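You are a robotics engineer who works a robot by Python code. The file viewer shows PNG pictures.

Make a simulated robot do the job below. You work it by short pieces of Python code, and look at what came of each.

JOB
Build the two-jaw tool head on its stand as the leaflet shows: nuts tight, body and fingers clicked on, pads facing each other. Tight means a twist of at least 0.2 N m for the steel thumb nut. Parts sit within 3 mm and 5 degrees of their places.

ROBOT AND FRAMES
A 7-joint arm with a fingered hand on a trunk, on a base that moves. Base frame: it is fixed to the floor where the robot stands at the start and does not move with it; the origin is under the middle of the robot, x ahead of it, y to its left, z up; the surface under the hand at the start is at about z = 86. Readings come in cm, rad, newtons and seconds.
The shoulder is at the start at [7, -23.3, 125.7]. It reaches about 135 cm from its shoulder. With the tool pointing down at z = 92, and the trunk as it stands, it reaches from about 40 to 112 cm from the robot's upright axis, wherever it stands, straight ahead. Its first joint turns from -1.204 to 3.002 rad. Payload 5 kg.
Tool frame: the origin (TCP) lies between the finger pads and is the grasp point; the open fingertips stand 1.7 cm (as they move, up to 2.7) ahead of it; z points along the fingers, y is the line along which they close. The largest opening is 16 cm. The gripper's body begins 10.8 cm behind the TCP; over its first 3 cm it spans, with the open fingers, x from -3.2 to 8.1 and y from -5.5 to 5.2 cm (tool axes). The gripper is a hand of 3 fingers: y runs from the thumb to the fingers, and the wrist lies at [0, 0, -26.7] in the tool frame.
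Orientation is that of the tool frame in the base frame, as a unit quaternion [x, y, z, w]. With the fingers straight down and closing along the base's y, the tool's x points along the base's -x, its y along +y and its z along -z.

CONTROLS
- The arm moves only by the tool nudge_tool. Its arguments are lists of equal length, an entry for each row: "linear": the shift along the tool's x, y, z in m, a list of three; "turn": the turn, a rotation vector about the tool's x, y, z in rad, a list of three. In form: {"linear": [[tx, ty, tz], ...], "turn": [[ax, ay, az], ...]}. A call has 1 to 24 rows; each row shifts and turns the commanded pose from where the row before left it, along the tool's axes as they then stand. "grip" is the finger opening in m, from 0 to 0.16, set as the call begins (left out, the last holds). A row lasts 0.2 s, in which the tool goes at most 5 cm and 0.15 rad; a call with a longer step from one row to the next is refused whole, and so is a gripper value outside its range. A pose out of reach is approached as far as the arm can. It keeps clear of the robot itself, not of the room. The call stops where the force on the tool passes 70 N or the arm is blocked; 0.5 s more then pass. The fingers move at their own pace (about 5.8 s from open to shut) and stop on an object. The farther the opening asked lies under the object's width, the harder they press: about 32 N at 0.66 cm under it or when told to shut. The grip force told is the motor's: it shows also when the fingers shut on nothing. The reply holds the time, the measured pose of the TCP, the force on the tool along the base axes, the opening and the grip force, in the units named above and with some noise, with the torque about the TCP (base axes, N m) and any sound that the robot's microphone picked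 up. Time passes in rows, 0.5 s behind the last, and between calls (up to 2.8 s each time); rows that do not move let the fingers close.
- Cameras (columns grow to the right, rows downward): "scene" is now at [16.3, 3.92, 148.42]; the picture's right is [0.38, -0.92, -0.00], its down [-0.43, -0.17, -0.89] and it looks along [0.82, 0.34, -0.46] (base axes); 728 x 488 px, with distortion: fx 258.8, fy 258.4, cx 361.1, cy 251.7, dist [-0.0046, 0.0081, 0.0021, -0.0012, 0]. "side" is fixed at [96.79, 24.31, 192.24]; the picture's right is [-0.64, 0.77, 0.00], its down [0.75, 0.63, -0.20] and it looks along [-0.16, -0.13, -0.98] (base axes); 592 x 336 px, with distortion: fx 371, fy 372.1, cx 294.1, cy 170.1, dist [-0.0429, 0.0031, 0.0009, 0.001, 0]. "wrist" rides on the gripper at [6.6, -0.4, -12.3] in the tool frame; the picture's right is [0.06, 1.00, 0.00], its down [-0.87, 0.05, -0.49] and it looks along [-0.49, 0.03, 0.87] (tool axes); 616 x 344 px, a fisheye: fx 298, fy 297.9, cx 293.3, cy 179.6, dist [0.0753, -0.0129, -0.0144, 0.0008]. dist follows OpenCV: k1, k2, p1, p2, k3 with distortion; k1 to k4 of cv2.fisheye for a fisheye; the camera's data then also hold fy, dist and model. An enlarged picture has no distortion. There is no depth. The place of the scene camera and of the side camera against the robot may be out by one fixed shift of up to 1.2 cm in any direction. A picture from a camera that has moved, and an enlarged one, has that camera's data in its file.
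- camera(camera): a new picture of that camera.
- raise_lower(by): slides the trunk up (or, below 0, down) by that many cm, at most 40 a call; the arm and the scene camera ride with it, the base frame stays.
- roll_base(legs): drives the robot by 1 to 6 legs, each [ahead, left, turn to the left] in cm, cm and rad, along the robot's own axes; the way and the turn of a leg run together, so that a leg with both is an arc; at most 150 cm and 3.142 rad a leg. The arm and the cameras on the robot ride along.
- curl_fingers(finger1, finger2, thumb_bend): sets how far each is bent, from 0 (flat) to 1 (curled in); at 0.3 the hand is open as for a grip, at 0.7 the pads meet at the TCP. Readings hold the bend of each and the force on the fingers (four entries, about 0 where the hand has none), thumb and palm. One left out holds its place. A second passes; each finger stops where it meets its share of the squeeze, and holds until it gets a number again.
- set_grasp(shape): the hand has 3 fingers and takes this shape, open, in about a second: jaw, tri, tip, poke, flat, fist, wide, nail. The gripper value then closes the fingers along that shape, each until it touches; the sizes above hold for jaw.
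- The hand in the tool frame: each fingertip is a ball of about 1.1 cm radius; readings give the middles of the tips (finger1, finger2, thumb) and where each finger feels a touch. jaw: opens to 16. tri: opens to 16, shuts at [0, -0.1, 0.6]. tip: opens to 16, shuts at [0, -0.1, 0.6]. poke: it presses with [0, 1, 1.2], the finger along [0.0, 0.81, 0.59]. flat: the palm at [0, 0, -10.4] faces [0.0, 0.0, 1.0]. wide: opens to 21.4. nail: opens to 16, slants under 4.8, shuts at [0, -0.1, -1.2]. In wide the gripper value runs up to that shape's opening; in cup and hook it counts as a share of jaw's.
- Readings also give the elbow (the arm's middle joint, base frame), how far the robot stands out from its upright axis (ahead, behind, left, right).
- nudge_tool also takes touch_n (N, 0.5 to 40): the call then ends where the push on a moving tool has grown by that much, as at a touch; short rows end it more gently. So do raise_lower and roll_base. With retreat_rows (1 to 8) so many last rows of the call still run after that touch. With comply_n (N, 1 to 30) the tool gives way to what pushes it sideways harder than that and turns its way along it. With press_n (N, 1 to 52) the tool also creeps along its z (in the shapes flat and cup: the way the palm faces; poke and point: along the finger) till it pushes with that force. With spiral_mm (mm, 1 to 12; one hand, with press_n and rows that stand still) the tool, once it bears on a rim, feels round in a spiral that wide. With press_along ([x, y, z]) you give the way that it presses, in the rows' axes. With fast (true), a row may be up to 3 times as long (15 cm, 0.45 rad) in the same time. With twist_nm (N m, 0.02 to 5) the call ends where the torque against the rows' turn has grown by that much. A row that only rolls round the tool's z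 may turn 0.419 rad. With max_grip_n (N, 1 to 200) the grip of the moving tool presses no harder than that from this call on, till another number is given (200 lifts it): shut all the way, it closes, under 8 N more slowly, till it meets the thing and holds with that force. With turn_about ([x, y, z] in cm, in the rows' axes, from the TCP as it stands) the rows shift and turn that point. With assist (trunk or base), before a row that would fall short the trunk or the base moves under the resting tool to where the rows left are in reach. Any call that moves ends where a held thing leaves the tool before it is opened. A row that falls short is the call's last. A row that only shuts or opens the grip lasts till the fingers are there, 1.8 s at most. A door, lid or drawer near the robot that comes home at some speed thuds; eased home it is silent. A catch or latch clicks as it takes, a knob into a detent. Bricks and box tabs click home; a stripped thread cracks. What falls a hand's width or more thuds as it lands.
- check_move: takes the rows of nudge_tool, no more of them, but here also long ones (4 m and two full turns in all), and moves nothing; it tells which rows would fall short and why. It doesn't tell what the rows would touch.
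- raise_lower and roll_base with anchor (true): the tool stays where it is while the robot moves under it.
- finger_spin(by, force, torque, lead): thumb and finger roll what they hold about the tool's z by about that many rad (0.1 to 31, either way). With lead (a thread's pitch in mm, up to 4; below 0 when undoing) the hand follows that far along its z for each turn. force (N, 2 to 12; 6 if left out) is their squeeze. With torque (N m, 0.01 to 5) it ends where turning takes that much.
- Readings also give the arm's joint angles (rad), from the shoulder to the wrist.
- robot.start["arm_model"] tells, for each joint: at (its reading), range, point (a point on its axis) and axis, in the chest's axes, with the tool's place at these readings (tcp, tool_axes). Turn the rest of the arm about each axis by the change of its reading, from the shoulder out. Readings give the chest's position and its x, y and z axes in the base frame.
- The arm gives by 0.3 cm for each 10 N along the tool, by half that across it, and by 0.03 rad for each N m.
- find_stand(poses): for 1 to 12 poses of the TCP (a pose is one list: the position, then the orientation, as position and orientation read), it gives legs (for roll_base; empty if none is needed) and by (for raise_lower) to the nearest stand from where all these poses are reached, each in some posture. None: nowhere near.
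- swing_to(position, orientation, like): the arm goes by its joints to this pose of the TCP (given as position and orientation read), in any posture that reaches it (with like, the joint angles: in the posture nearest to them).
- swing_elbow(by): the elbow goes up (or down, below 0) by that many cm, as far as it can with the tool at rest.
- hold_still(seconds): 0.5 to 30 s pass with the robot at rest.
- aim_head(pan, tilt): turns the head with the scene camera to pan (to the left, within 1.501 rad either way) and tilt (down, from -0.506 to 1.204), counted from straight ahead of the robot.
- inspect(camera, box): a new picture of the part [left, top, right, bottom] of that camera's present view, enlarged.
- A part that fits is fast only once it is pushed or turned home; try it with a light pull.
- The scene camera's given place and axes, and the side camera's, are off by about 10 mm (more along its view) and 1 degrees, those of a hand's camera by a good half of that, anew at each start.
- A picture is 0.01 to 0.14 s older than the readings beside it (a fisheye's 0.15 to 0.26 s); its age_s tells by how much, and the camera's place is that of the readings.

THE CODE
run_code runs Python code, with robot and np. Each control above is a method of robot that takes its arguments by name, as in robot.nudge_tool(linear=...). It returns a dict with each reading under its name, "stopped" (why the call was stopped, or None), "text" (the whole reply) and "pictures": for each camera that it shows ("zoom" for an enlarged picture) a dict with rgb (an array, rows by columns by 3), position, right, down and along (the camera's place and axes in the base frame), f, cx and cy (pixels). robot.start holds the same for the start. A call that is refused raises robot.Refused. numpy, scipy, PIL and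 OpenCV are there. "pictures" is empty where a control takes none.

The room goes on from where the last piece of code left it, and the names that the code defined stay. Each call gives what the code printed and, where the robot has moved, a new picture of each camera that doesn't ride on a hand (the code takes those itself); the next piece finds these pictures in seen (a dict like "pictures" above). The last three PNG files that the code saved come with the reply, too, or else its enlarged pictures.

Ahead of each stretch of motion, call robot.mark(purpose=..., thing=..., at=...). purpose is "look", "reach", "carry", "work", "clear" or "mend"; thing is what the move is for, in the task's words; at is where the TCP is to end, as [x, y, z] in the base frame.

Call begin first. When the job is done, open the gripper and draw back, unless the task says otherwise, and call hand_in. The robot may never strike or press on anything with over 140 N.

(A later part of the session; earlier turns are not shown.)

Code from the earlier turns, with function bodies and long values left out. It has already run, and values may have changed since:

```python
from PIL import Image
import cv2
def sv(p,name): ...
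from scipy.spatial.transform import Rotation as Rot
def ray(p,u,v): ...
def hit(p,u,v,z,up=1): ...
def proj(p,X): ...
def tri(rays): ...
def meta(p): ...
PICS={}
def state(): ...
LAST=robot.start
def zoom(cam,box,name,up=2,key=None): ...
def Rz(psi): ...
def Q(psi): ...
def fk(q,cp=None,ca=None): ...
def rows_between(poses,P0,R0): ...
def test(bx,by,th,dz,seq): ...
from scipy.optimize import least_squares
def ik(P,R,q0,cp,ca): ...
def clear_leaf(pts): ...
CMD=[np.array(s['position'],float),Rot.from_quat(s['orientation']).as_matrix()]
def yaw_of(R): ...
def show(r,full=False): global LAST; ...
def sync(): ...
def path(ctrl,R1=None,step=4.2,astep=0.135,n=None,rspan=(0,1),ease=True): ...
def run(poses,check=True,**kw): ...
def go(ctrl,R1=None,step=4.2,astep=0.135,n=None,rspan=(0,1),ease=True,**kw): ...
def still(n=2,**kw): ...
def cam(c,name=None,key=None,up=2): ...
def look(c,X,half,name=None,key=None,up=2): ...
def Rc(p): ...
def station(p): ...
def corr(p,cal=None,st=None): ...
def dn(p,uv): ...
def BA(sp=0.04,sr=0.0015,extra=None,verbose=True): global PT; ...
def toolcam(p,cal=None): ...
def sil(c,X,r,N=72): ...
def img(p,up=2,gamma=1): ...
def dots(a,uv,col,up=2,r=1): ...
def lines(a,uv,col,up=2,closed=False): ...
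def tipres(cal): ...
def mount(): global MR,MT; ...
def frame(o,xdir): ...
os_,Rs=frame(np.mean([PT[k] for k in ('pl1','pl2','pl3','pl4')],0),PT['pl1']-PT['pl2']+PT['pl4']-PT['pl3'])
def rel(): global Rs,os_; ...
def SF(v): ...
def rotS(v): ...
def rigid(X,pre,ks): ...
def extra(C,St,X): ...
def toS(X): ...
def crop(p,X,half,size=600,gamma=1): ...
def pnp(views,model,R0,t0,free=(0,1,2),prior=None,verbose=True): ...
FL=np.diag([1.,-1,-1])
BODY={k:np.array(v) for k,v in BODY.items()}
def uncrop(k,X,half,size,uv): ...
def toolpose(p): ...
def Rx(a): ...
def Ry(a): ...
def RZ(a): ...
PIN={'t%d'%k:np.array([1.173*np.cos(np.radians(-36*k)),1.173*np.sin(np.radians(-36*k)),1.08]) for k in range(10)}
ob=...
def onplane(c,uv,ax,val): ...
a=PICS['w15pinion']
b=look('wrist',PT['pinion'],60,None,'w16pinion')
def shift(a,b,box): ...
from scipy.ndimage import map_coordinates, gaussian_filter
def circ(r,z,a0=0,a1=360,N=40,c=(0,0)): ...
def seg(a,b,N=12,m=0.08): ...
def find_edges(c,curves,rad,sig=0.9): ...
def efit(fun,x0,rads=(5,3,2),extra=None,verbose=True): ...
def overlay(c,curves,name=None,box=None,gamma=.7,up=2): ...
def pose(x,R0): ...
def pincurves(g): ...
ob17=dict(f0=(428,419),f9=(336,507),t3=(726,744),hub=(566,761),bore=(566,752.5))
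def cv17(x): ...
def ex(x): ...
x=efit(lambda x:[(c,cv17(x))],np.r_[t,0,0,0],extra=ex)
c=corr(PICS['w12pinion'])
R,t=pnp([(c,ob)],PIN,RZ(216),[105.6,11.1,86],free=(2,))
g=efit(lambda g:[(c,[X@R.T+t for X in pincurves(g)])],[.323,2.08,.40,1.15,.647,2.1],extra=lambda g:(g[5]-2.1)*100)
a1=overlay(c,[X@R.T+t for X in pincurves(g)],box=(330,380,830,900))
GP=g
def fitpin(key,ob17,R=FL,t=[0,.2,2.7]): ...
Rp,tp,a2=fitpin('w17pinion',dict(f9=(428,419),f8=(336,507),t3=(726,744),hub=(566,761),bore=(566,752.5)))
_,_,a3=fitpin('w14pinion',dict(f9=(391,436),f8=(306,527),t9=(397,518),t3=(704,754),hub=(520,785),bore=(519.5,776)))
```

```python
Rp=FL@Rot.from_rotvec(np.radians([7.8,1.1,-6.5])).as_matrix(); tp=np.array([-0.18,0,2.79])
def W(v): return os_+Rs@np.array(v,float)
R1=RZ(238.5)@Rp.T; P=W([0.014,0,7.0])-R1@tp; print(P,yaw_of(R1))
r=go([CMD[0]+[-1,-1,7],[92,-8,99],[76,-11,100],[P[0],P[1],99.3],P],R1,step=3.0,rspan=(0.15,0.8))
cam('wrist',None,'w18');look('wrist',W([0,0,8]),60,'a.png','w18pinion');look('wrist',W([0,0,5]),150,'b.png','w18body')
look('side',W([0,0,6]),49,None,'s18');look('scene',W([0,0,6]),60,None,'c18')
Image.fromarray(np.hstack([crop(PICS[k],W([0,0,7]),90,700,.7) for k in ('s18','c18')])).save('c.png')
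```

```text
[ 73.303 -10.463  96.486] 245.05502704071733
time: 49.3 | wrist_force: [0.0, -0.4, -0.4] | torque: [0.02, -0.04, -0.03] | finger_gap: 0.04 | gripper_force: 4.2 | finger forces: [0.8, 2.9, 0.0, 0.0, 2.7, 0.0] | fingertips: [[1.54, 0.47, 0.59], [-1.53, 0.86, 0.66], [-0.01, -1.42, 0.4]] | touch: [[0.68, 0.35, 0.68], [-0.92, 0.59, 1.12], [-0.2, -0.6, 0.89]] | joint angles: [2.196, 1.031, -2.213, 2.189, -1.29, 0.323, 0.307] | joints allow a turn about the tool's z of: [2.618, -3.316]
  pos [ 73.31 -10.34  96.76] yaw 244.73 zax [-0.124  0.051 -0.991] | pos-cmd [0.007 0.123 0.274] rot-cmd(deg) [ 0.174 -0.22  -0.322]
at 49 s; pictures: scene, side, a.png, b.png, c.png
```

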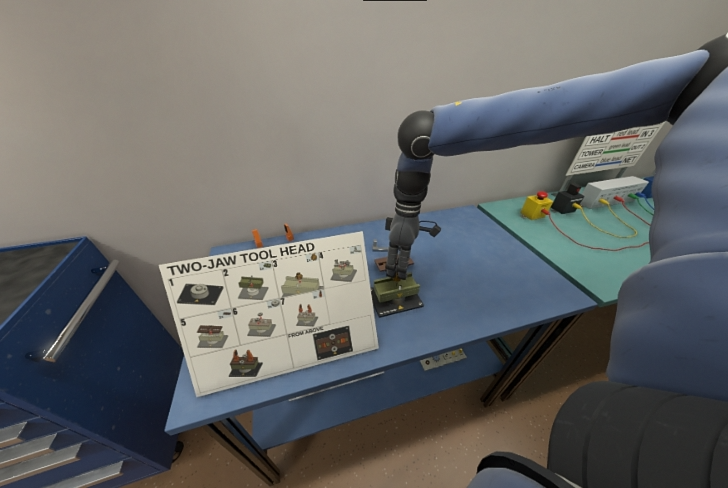

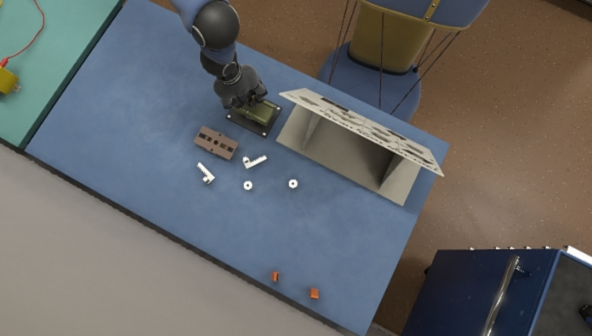

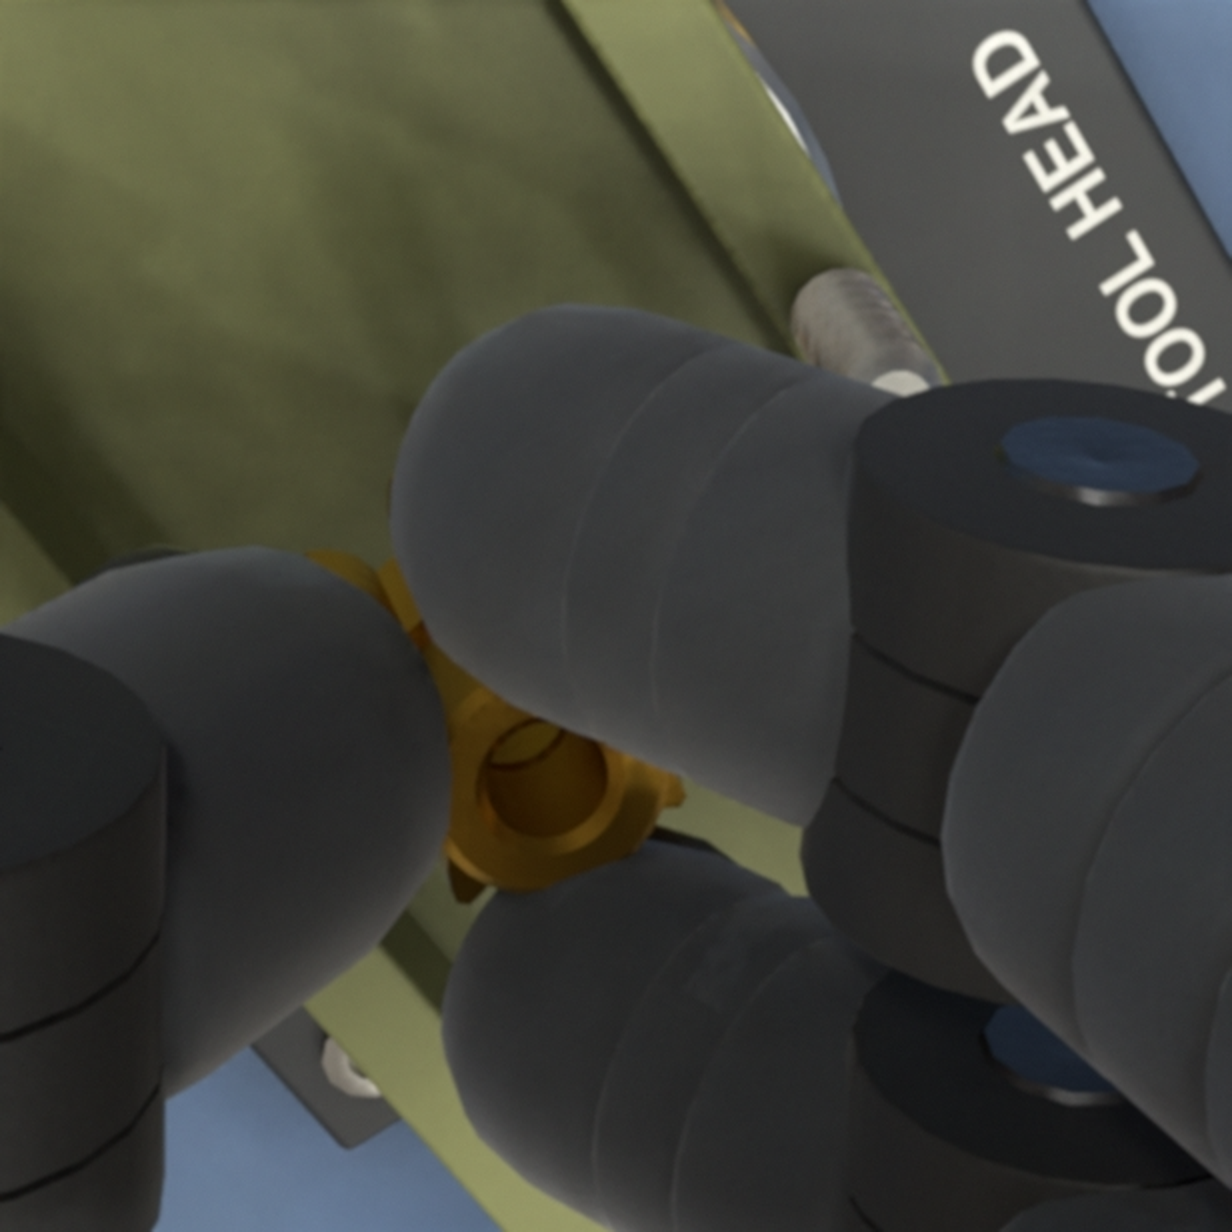

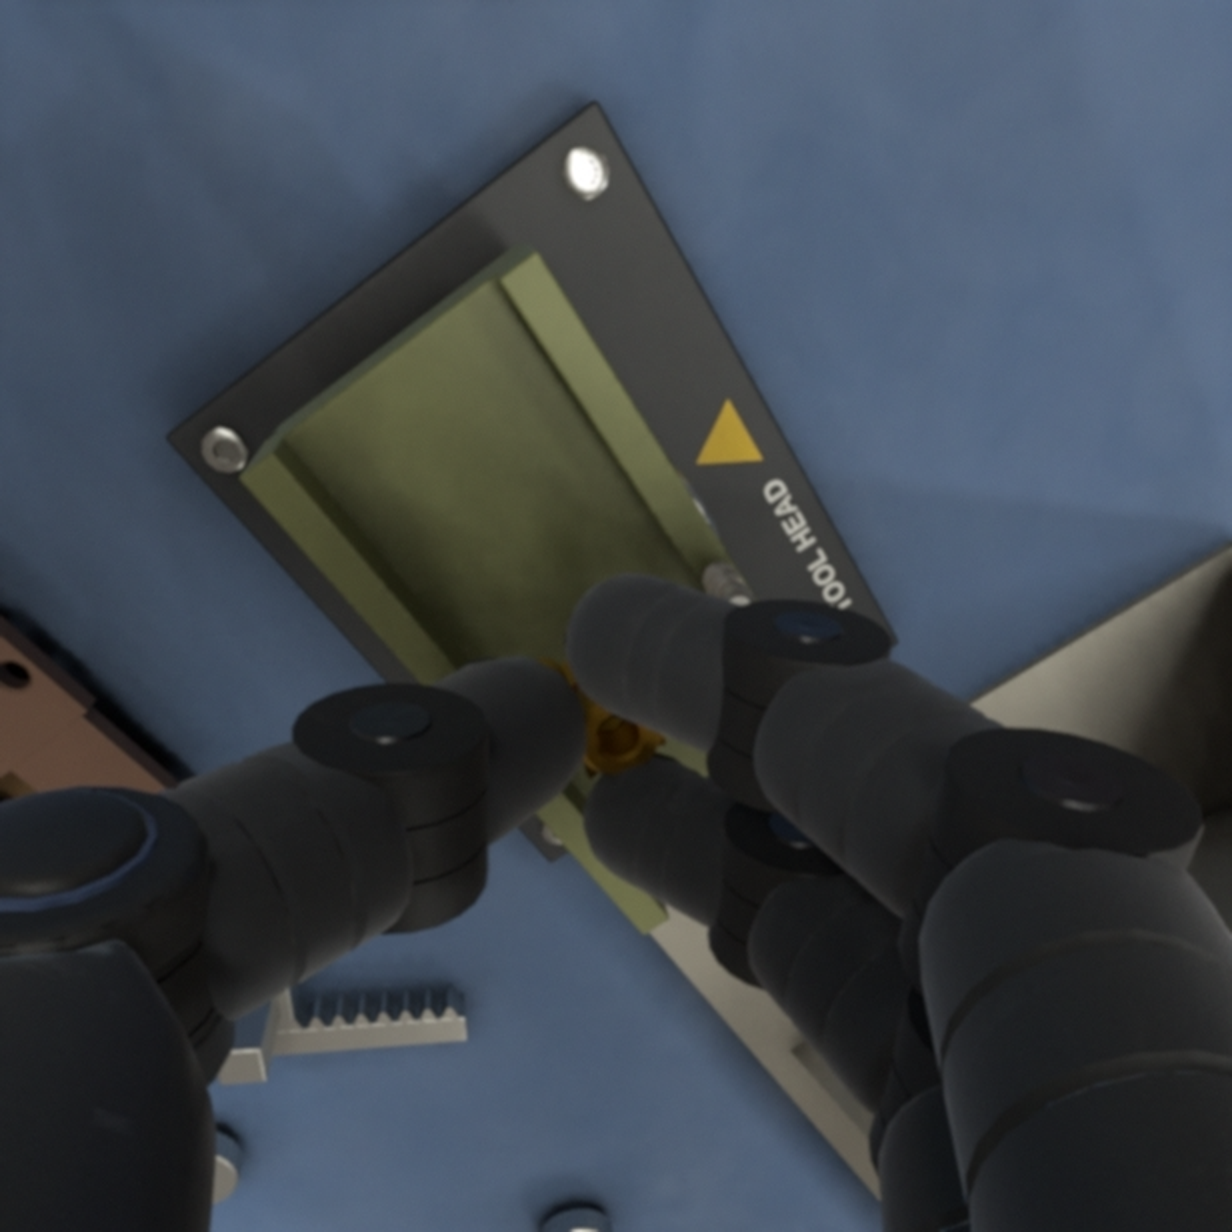

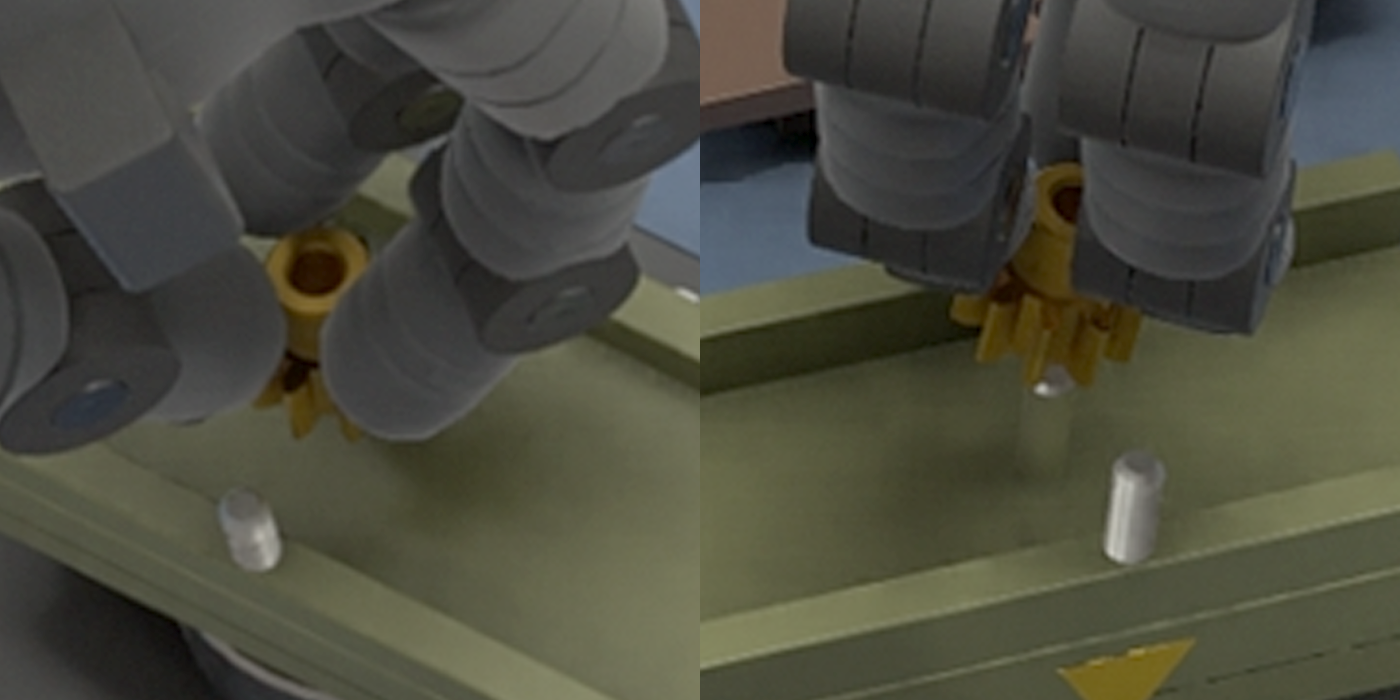

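```python
SM={k:toS(v) for k,v in PT.items() if k[:2] in ('pl','sc','ra','rp','cB','cF','cC','cH','nu')}
SM.update({k:v+[0.01,0,5.985] for k,v in BODY.items()}); SM['pin'][2]=6.443; SM['studF'][2]=SM['studB'][2]=7.51
def Scam(p,d=np.zeros(6)):
    c=corr(p,st=np.zeros(6)); R=Rs.T@Rc(c); pos=toS(c['position']); dR=Rot.from_rotvec(d[3:]).as_matrix(); R=dR@R
    c.update(position=pos+d[:3],right=R[:,0],down=R[:,1],along=R[:,2]); return c
def register(views,verbose=True):
    """views: {key:{name:uv}} of one station -> correction"""
    wr=PICS[list(views)[0]]['cam']=='wrist'
    def f(d):
        return np.concatenate([(proj(Scam(PICS[k],d),[SM[n] for n in o])-[dn(PICS[k],v) for v in o.values()]).ravel()/0.6 for k,o in views.items()]+[d/np.r_[[0.15 if wr else 0.1]*3,[0.002]*3]])
    r=least_squares(f,np.zeros(6),x_scale='jac')
    if verbose: print('   reg',list(views),r.x[:3],np.degrees(r.x[3:]),'rms %.2f'%(0.6*np.sqrt((r.fun[:-6]**2).mean())))
    return r.x
X=W([0,0,7]); us=lambda uv:uncrop('s18',X,90,700,uv); uc=lambda uv:uncrop('c18',X,90,700,uv)
dw=register({'w18body':dict(pl1=(598,102),pl4=(165,437),pl2=(899,641),pl3=(548,862),sc1=(587,172),sc4=(224,450),b1=(538,252),b4=(239,478),b3=(648,934),ra2=(467,1040),ra3=(465,1016))})
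ds=register({'s18':dict(studB=us((240,501)))}); dc=register({'c18':dict(studF=uc((437,465)),pin=uc((351,378)))})
cw,cs_,cc=Scam(PICS['w18pinion'],dw),Scam(PICS['s18'],ds),Scam(PICS['c18'],dc)
def toolS(c):
    t=toolcam(c); R=Rc(c)@Rc(t).T; return c['position']-R@t['position'],R
Pt,Rt=toolS(cw); R,t=Rt@Rp,Pt+Rt@tp; print(t,yaw_of(R))
def label(c,uvs,model,R,t,pre):
    ks=[k for k in model if k[0] in pre]; U=proj(c,[R@model[k]+t for k in ks]); return {ks[np.argmin(np.linalg.norm(U-dn(c,uv),axis=1))]:uv for uv in uvs}
V=[(cw,dict(hub=(546,787),bore=(546,778),t3=(682,797))),(cs_,dict(hub=us((317,264)))),(cc,dict(hub=uc((372,199))))]
R,t=pnp(V,PIN,R,t,free=(2,))
for it in range(2):
    V2=[(cw,{**V[0][1],**label(cw,[(464,901)],PIN,R,t,'t')}),(cs_,{**V[1][1],**label(cs_,[us(u) for u in [(297,438),(354,439),(256,405)]],PIN,R,t,'f')}),(cc,{**V[2][1],**label(cc,[uc(u) for u in [(282,362),(334,385),(389,386),(428,359)]],PIN,R,t,'f')})]
    print([list(v[1]) for v in V2]); R,t=pnp(V2,PIN,R,t)
print(t,R[:,2],yaw_of(R))
def ocrop(c,XS,half,pts,size=500,gamma=.6):
    u,v=proj(c,XS)[0]; sc=size/(2*half); M=np.array([[sc,0,size/2-.5-sc*u],[0,sc,size/2-.5-sc*v]])
    a=cv2.warpAffine(np.asarray(c['rgb']),M,(size,size),flags=cv2.INTER_CUBIC); a=np.ascontiguousarray((255*(a/255.)**gamma).astype(np.uint8))
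    if len(pts): dots(a,proj(c,np.concatenate([np.atleast_2d(q) for q in pts]))*sc+M[:,2],(255,0,60),1,1.2)
    return a
pts=[X_@R.T+t for X_ in pincurves(GP)]+[np.array([R@PIN[k]+t for k in PIN])]
Image.fromarray(np.hstack([ocrop(c,t+[0,0,1],h,pts) for c,h in ((cw,130),(cs_,45),(cc,45))])).save('a.png')
```

```text
reg ['w18body'] [ 0.102 -0.089 -0.094] [-0.101  0.045  0.103] rms 0.65
   reg ['s18'] [-0.013  0.004 -0.005] [ 0.012  0.032 -0.006] rms 0.02
   reg ['c18'] [-0.01  -0.008 -0.007] [-0.015  0.02   0.017] rms 0.25
[0.08  0.097 7.167] 316.247553479083
   rms 1.34 sd [0.012 0.006 0.021 0.007] t [0.169 0.049 7.176] rot [ 0.    -0.    -9.487]
[['hub', 'bore', 't3', 't5'], ['hub', 'f6', 'f5', 'f7'], ['hub', 'f3', 'f2', 'f1', 'f0']]
   rms 1.32 sd [0.007 0.01  0.011 0.005 0.005 0.005] t [0.049 0.291 7.156] rot [1.979 6.716 6.119]
[['hub', 'bore', 't3', 't5'], ['hub', 'f6', 'f5', 'f7'], ['hub', 'f3', 'f2', 'f1', 'f0']]
   rms 1.32 sd [0.007 0.01  0.011 0.005 0.005 0.005] t [0.049 0.291 7.156] rot [0. 0. 0.]
[0.049 0.291 7.156] [ 0.051 -0.115  0.992] 313.02398876628024
at 49 s; pictures: a.png
```

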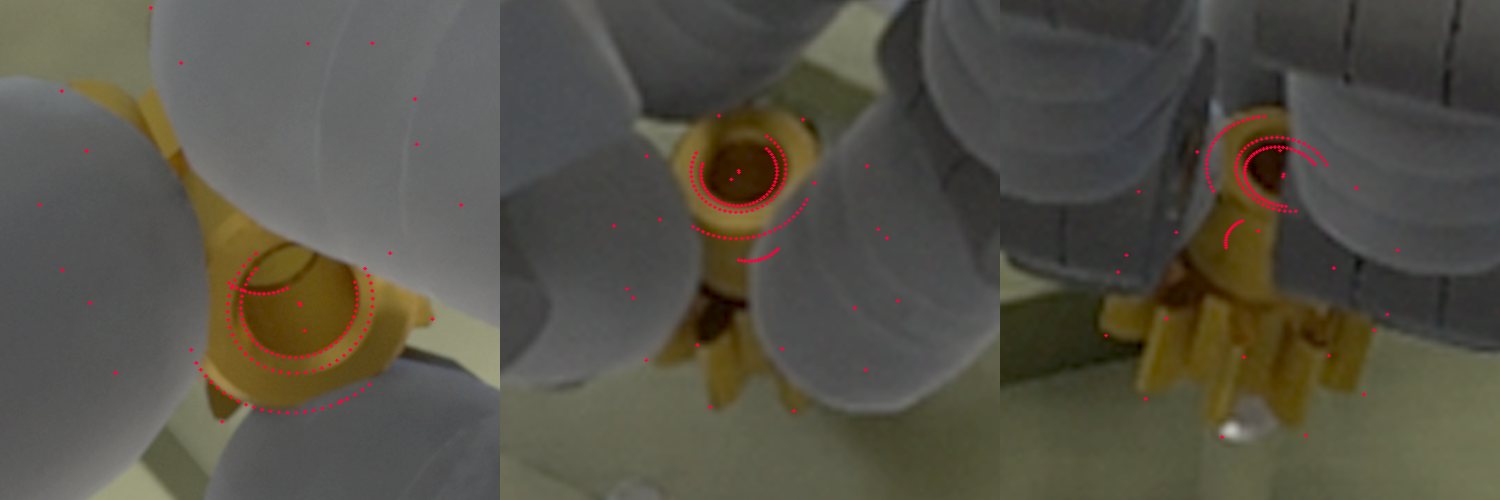

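```python
from scipy.optimize import minimize
c=corr(PICS['w8pinion']); m0=np.array([105.641,11.141,87.086]); 
prof=np.array([RZ(-199.3)@(hit(c,*uv,87.086,2)-m0) for uv in [(538,573),(536,547),(543,524),(560,502),(575,503),(589,528),(593,552),(587,578)]]); print(prof[:,:2].T)
pr=(prof[:4,0]+prof[:3:-1,0])/2; pw=abs(prof[:4,1]-prof[:3:-1,1])/2
TOOTH=np.r_[np.c_[pr,pw],np.c_[pr,-pw][::-1]]
PIECES=[np.r_[np.c_[TOOTH,np.zeros(8)],np.c_[TOOTH,np.full(8,1.08)]]@RZ(36*k).T for k in range(10)]+[np.r_[circ(.77,0),circ(.77,1.08)],np.r_[circ(.647,1),circ(.647,2.07),circ(.6,2.115)]]
def prep(c,XS,half,S_=4):
    u,v=np.round(proj(c,XS)[0]).astype(int); a=gaussian_filter(np.asarray(c['rgb']).astype(float),(.6,.6,0))[v-half:v+half,u-half:u+half]
    return dict(c=c,o=np.array([u-half,v-half]),a=a,n=2*half,S=S_)
def render(v,pieces,R,t):
    m=np.zeros((v['n']*v['S'],)*2,np.uint8)
    for X in pieces:
        uv=((proj(v['c'],X@R.T+t)-v['o']+.5)*v['S']-.5)
        cv2.fillConvexPoly(m,cv2.convexHull(np.round(uv*16).astype(np.int32)),255,cv2.LINE_8,4)
    return gaussian_filter(cv2.resize(m.astype(np.float32)/255,(v['n'],)*2,interpolation=cv2.INTER_AREA),1.0)
def pinviews(cams,t):
    vs=[]
    for c,h,S_ in cams:
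        v=prep(c,t+[0,0,1],h,S_); a=v['a']; sm=a.sum(2)+10; rg=(a[...,0]-a[...,1])/sm; gb=(a[...,1]-a[...,2])/sm
        v['fg']=np.clip((rg-0.01)/0.13,0,1); v['w']=np.clip((gb-0.06)/0.05,0,1); vs.append(v)
    return vs
def silfit(vs,R,t,pts,wts=(0.15,1,1)):
    def f(x):
        R_,t_=pose(x,R); o=[]
        for v,w in zip(vs,wts): o.append(((render(v,PIECES,R_,t_)-v['fg'])*v['w']*w).ravel())
        for c,ob,w in pts: o.append(w*(proj(c,[R_@PIN[k]+t_ for k in ob])-[dn(c,u) for u in ob.values()]).ravel())
        return np.concatenate(o)
    x=np.r_[t,0,0,0]; h=np.r_[[.02]*3,[.015]*3]
    for it in range(14):
        J=np.stack([(f(x+h*e)-f(x-h*e))/2 for e in np.eye(6)],1); x=x-h*np.clip(np.linalg.lstsq(J,f(x),rcond=None)[0],-3,3)
    R_,t_=pose(x,R); print('bottom',t_,'axis',R_[:,2],'yaw',yaw_of(R_),'cost',(f(x)**2).sum(),f(x)[-8:]); return R_,t_
vs=pinviews(((cw,130,2),(cs_,45,6),(cc,45,6)),t)
PP=[(cw,dict(hub=(546,787),bore=(546,778)),0.7),(cs_,dict(hub=us((317,264))),2),(cc,dict(hub=uc((372,199))),1)]
silfit(vs,R,t,[(a,b,w*(a is not cw)) for a,b,w in PP],(0,1,1))
R,t=silfit(vs,R,t,PP)
def outline(R,t): return [np.concatenate([X for X in PIECES[:10]])@R.T+t]+[X_@R.T+t for X_ in pincurves(GP)]
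Image.fromarray(np.vstack([np.hstack([ocrop(c,t+[0,0,1],h,outline(R,t)) for c,h in ((cw,130),(cs_,45),(cc,45))]),np.hstack([cv2.resize((255*np.dstack([v['fg']*v['w'],render(v,PIECES,R,t)*.6,(1-v['fg'])*v['w']])).astype(np.uint8),(500,500)) for v in vs])])).save('a.png')
```

```text
[[ 0.751  0.897  1.03   1.161  1.164  1.033  0.901  0.751]
 [ 0.125  0.15   0.125  0.047 -0.034 -0.124 -0.16  -0.143]]
bottom [-0.042  0.291  7.306] axis [ 0.057 -0.122  0.991] yaw 313.7824698837335 cost 93.91411578984301 [0.    0.    0.    0.    0.004 1.971 0.465 0.881]
bottom [-0.028  0.311  7.241] axis [ 0.094 -0.133  0.987] yaw 313.7862106088402 cost 138.87032658261867 [ 1.217 -0.023  0.8    2.405 -3.024  1.443  2.185  1.646]
at 49 s; pictures: a.png
```

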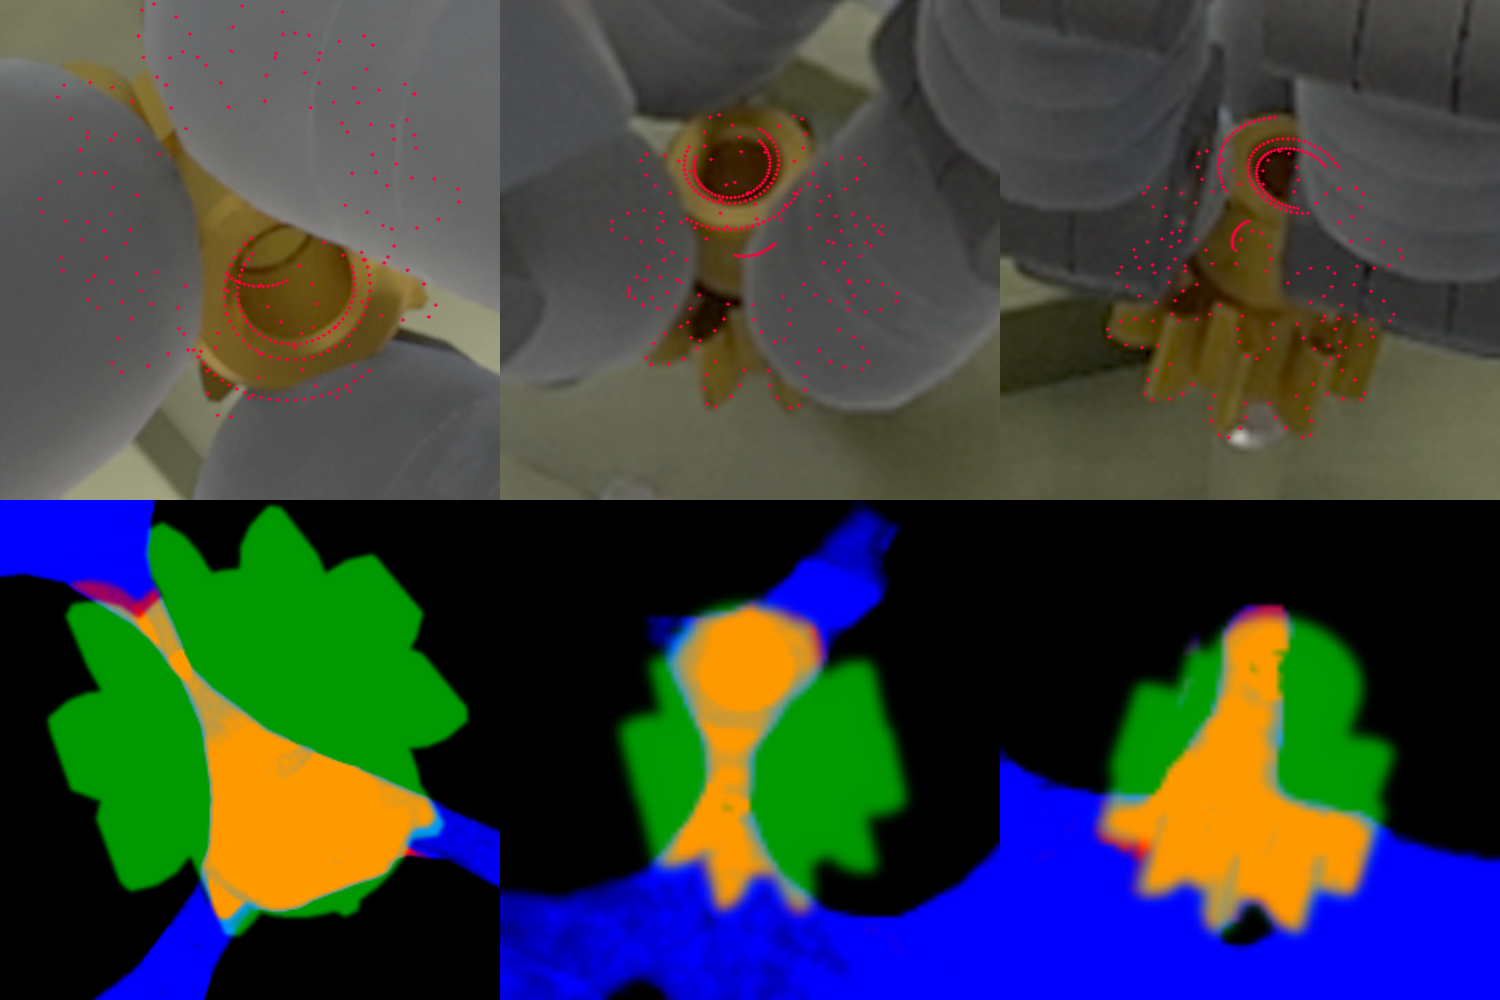

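```python
def align(t,axis,target,dyaw=0,Pt_=None):
    """new command that brings the point t (stand frame) to target and axis upright"""
    Pt_=Pt if Pt_ is None else Pt_
    ax=np.array(axis)/np.linalg.norm(axis); w=np.cross(ax,[0,0,1]); D=RZ(dyaw)@Rot.from_rotvec(w/max(np.linalg.norm(w),1e-9)*np.arcsin(np.linalg.norm(w))).as_matrix()
    dP=np.array(target)+D@(Pt_-np.array(t))-Pt_
    return CMD[0]+Rs@dP,Rs@D@Rs.T@CMD[1]
def gos(ctrl,R1=None,hold=2,step=4.2,astep=0.135,n=None,rspan=(0,1),ease=True,**kw):
    ps=path(ctrl,R1,step,astep,n,rspan,ease); return run(ps+[ps[-1]]*hold,**kw)
P,R1=align([-0.03,0.29,7.29],[0.057,-0.118,0.991],[0.014,0,6.8])
r=gos([P],R1,n=3)
def three(tag,XS,h=60,H=150,hc=60):
    look('wrist',W(XS),h,'a.png','w%s'%tag);look('wrist',W([0,0,5]),H,'b.png','w%sb'%tag)
    look('side',W([0,0,6]),49,None,'s%s'%tag);look('scene',W([0,0,6]),60,None,'c%s'%tag)
    Image.fromarray(np.hstack([crop(PICS[k+tag],W(XS),hc,700,.7) for k in 'sc'])).save('c.png')
three('19',[0,0,7.5],hc=70)
```

```text
time: 50.5 | wrist_force: [-0.5, -0.2, -0.2] | mean force: [0.24, -0.36, -0.28] | torque: [0.0, 0.0, 0.02] | finger_gap: 0.04 | gripper_force: 3.2 | finger forces: [0.8, 2.7, 0.0, 0.1, 2.6, 0.0] | fingertips: [[1.54, 0.47, 0.59], [-1.53, 0.86, 0.66], [-0.01, -1.42, 0.4]] | touch: [[0.6, 0.49, 0.69], [-0.93, 0.6, 1.19], [-0.24, -0.61, 0.84]] | joint angles: [2.159, 0.949, -2.222, 2.112, -1.34, 0.424, 0.291] | joints allow a turn about the tool's z of: [2.618, -3.316]
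  pos [ 73.13 -10.25  96.29] yaw 245.06 zax [-0.229 -0.031 -0.973] | pos-cmd [-0.173  0.103  0.292] rot-cmd(deg) [-0.034 -0.116 -0.223]
at 51 s; pictures: scene, side, a.png, b.png, c.png
```

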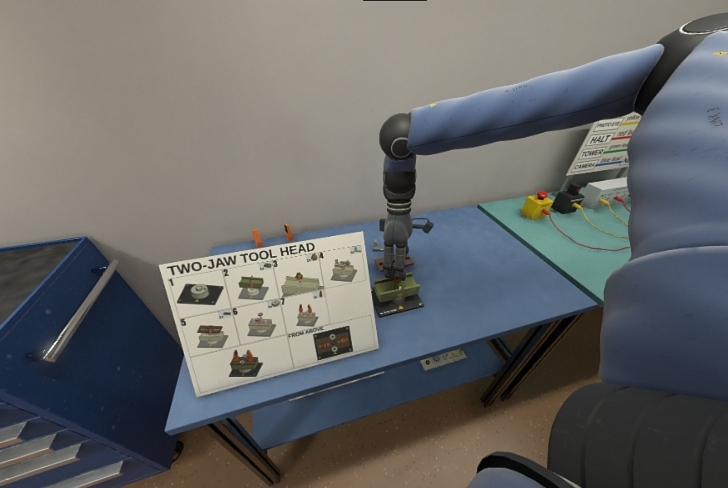

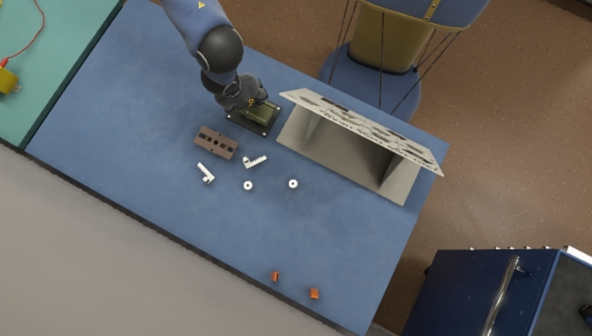

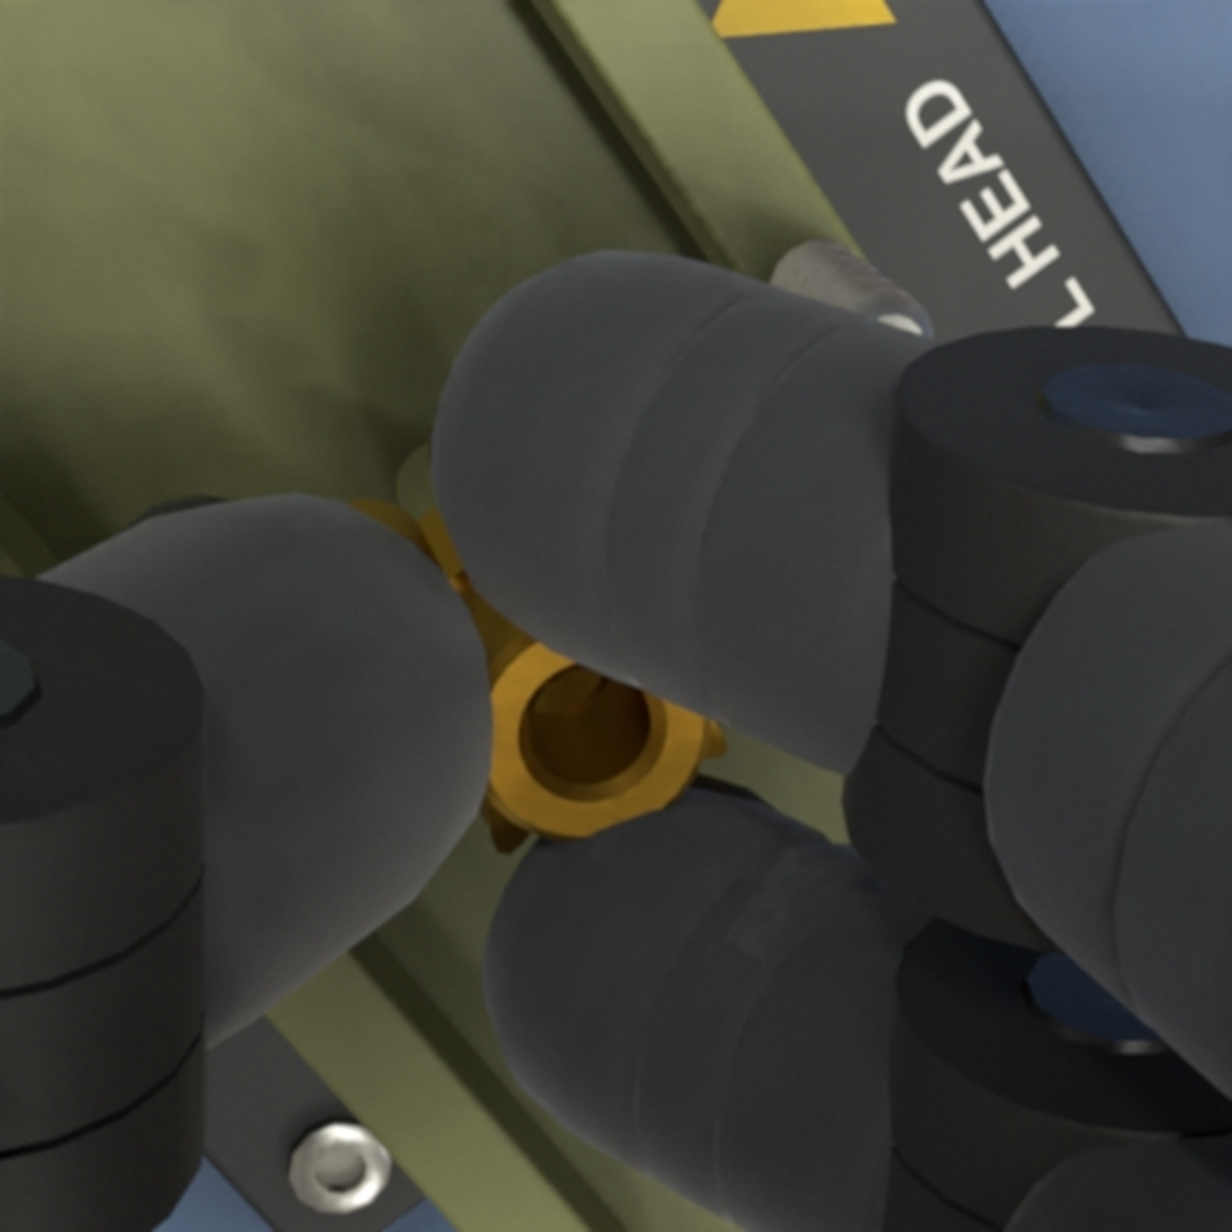

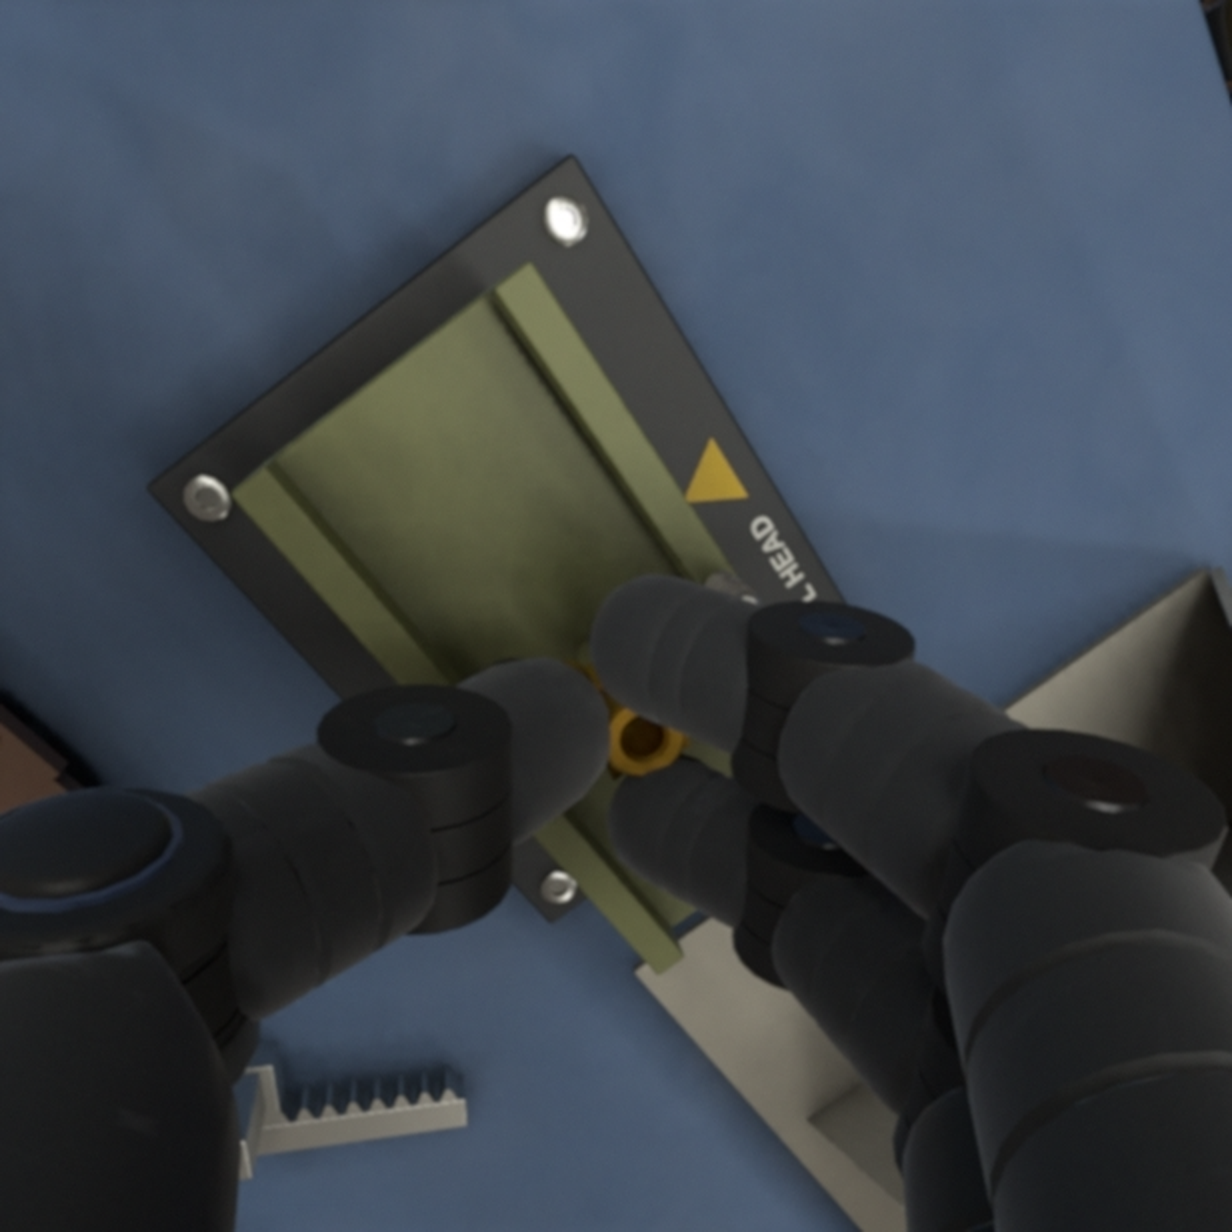

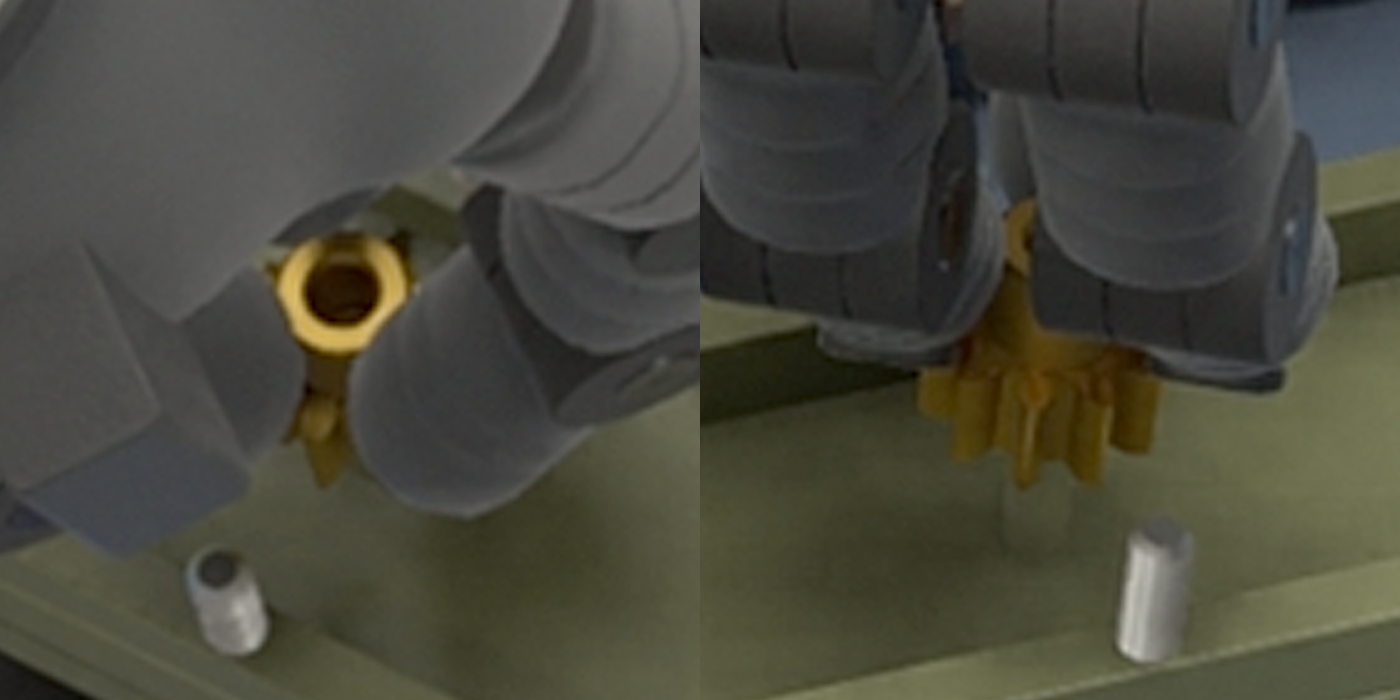

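```python
X=W([0,0,7.5]); us=lambda uv:uncrop('s19',X,70,700,uv); uc=lambda uv:uncrop('c19',X,70,700,uv)
dw=register({'w19b':dict(pl1=(573,155),pl4=(147,487),pl3=(552,922),sc1=(566,221),sc4=(207,498),sc3=(558,887),b1=(530,262),b4=(232,493),b3=(659,974),ra2=(467,1126),ra3=(465,1099)),'w19':dict(sc3=(340,1167))})
ds=register({'s19':dict(studB=us((217,568)))}); dc=register({'c19':dict(studF=uc((461,535)))})
cw,cs_,cc=Scam(PICS['w19'],dw),Scam(PICS['s19'],ds),Scam(PICS['c19'],dc); Pt,Rt=toolS(cw)
R=RZ(313.8);t=np.array([0,0,6.8])
vs=pinviews(((cw,130,2),(cs_,45,6),(cc,45,6)),t)
PP=[(cw,dict(hub=(592,733)),0.7),(cs_,dict(hub=us((341,287))),2)]
silfit(vs,R,t,[(a,b,w*(a is not cw)) for a,b,w in PP],(0,1,1))
silfit(vs,R,t,PP[:1],(0.15,0,0))
R,t=silfit(vs,R,t,PP)
pinc=[circ(.27,4.79,c=(0.012,0),N=24),circ(.27,5.985,c=(0.012,2.545),N=24),circ(.27,5.985,c=(0.012,-2.545),N=24)]
Image.fromarray(np.vstack([np.hstack([ocrop(c,t+[0,0,.5],h,outline(R,t)+pinc) for c,h in ((cw,160),(cs_,55),(cc,55))]),np.hstack([cv2.resize((255*np.dstack([v['fg']*v['w'],render(v,PIECES,R,t)*.6,(1-v['fg'])*v['w']])).astype(np.uint8),(500,500)) for v in vs])])).save('a.png')
```

```text
reg ['w19b', 'w19'] [-0.289 -0.001 -0.044] [-0.097 -0.011  0.076] rms 0.29
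   reg ['s19'] [-0.006  0.001 -0.002] [ 0.003  0.016 -0.003] rms 0.01
   reg ['c19'] [-0.017 -0.003 -0.01 ] [-0.014  0.025  0.015] rms 0.02
bottom [-0.118 -0.003  6.803] axis [ 0.011 -0.023  1.   ] yaw 312.5340512223644 cost 91.43852605984739 [ 0.     0.     0.     0.    -0.    -0.     0.365  0.773]
bottom [-0.31  -0.003  6.441] axis [-0.01  -0.001  1.   ] yaw 311.6876494783305 cost 7.739345714827085 [ 0.     0.     0.     0.     0.     0.     0.026 -0.016]
bottom [-0.131 -0.032  6.841] axis [-0. -0.  1.] yaw 312.26817767050636 cost 105.84232683344287 [ 0.     0.     0.     0.    -0.397 -0.963  1.164  1.439]
at 51 s; pictures: a.png
```

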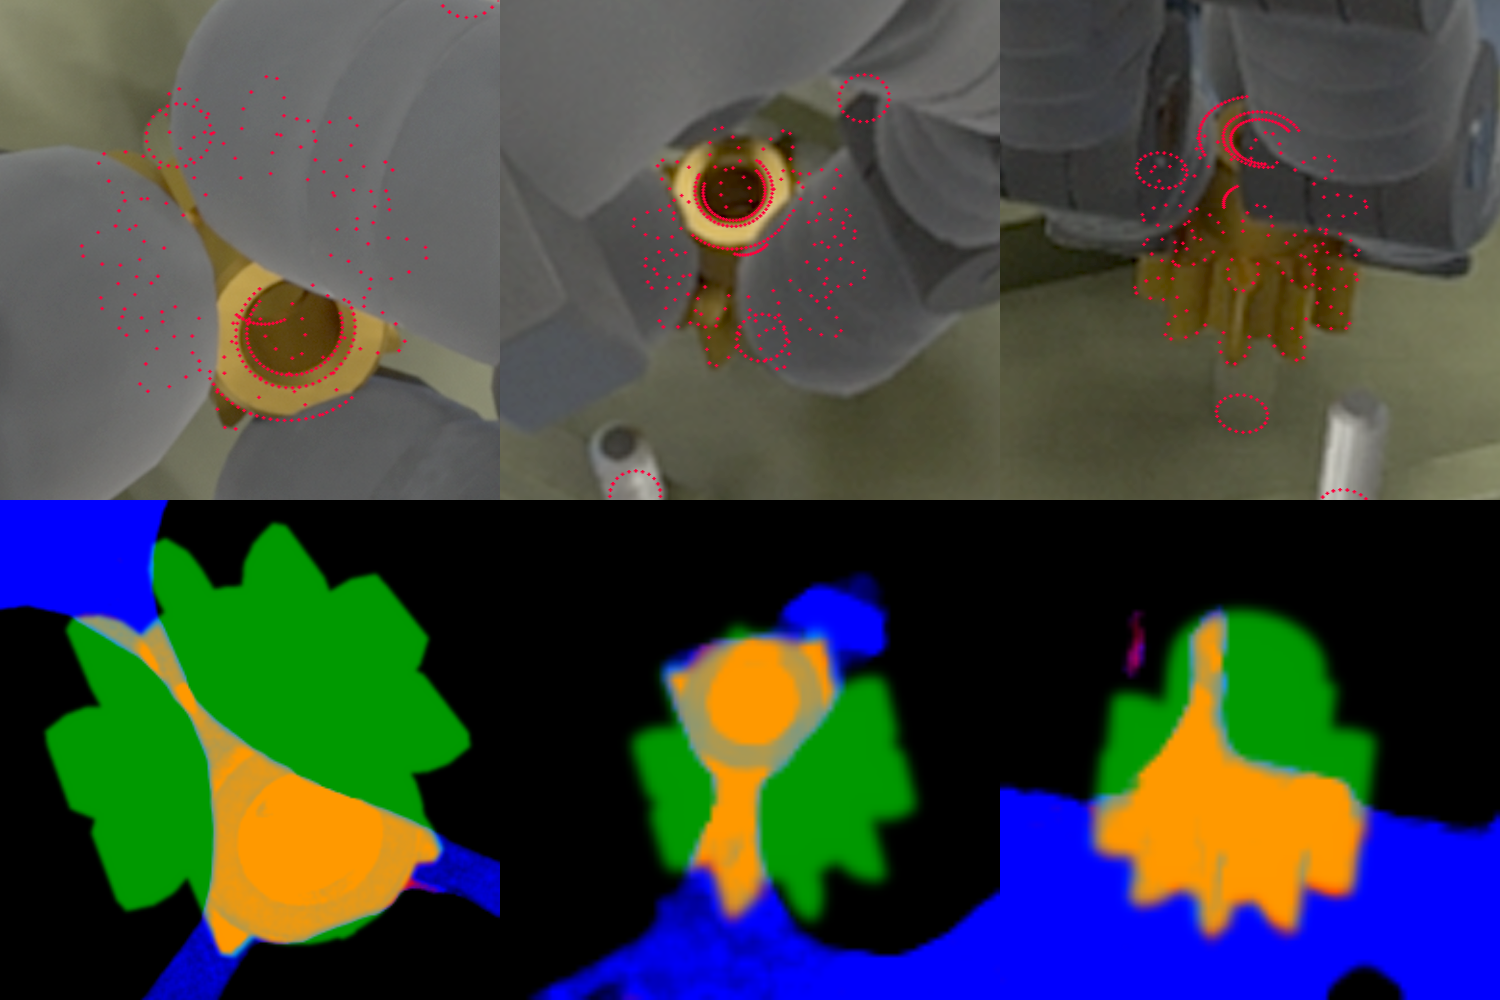

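```python
def stand_edges(cover=False):
    E=[seg(SM[a],SM[b],30) for a,b in (('pl1','pl2'),('pl2','pl3'),('pl3','pl4'),('pl4','pl1'))]
    if not cover:
        E+=[seg(SM['b1'],SM['b2'],40),seg(SM['b3'],SM['b4'],40)]
        for sx in (1,-1):
            for sy in (1,-1): E.append(seg([.01+sx*5.955,sy*2.87,5.985],[.01+sx*5.955,sy*2.21,5.985],8,.2))
    return E
def autoreg(key,d0=None,E=None,rads=(12,8,4,2)):
    p=PICS[key]; E=E or stand_edges(); p['_g']=gaussian_filter(np.sqrt(np.asarray(p['rgb']).astype(float))*16,(.9,.9,0))
    sg=np.r_[[0.15]*3,[0.002]*3] if p['cam']=='wrist' else np.r_[[0.03]*3,[0.0005]*3]
    d=efit(lambda d:[(Scam(p,d),E)],np.zeros(6) if d0 is None else d0,rads=rads if p['cam']=='wrist' else (3,2),extra=lambda d:np.tile(0.15*d/sg,16),verbose=False); p.pop('_g'); return d
print(autoreg('w19b'),dw)
P=CMD[0]+SF([0.135,0.02,-0.25]); r=gos([P],n=2)
three('20',[0,0,7.5],hc=70)
import os
for f_ in ('a.png','b.png'): os.remove(f_)
def pinmeasure(tag,t):
    global Pt,Rt
    d=autoreg('w%sb'%tag); cw,cs_,cc=Scam(PICS['w'+tag],d),Scam(PICS['s'+tag],ds),Scam(PICS['c'+tag],dc); Pt,Rt=toolS(cw)
    print(d,'vision tcp',Pt,'read',toS(LAST['position']),'cmd',toS(CMD[0]),'by hand',Pt+Rt@tp19)
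    return silfit(pinviews(((cw,130,2),(cs_,45,6),(cc,45,6)),t),RZ(312.4),t,[])
tp19=Rt.T@(np.array([-0.125,-0.02,6.83])-Pt); print(Pt,tp19)
R,t=pinmeasure('20',np.array([0,0,6.58]))
```

```text
[-0.271 -0.044 -0.215  0.     0.004  0.001] [-0.289 -0.001 -0.044 -0.002 -0.     0.001]
time: 51.4 | wrist_force: [-0.6, 0.1, -0.9] | mean force: [-0.17, 0.12, -0.28] | torque: [-0.01, 0.03, -0.01] | finger_gap: 0.04 | gripper_force: 3.2 | finger forces: [0.8, 2.8, 0.0, 0.1, 2.6, 0.1] | fingertips: [[1.54, 0.47, 0.59], [-1.53, 0.86, 0.66], [-0.01, -1.42, 0.4]] | touch: [[0.63, 0.38, 0.69], [-0.89, 0.63, 1.2], [-0.22, -0.67, 0.93]] | joint angles: [2.166, 0.946, -2.239, 2.112, -1.326, 0.422, 0.291] | joints allow a turn about the tool's z of: [2.618, -3.316]
  pos [ 73.26 -10.27  95.91] yaw 245.06 zax [-0.229 -0.031 -0.973] | pos-cmd [-0.091  0.211  0.162] rot-cmd(deg) [-0.034 -0.116 -0.223]
[0.059 0.324 9.503] [-0.285 -0.144  2.682]
[-0.111 -0.06  -0.144  0.001  0.002  0.001] vision tcp [0.142 0.299 9.117] read [0.163 0.214 9.19 ] cmd [0.389 0.259 9.028] by hand [-0.055 -0.037  6.444]
bottom [-0.072 -0.014  6.517] axis [ 0.001 -0.004  1.   ] yaw 311.56862511009933 cost 100.07352332675441 [0. 0. 0. 0. 0. 0. 0. 0.]
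at 51 s; pictures: scene, side, c.png
```

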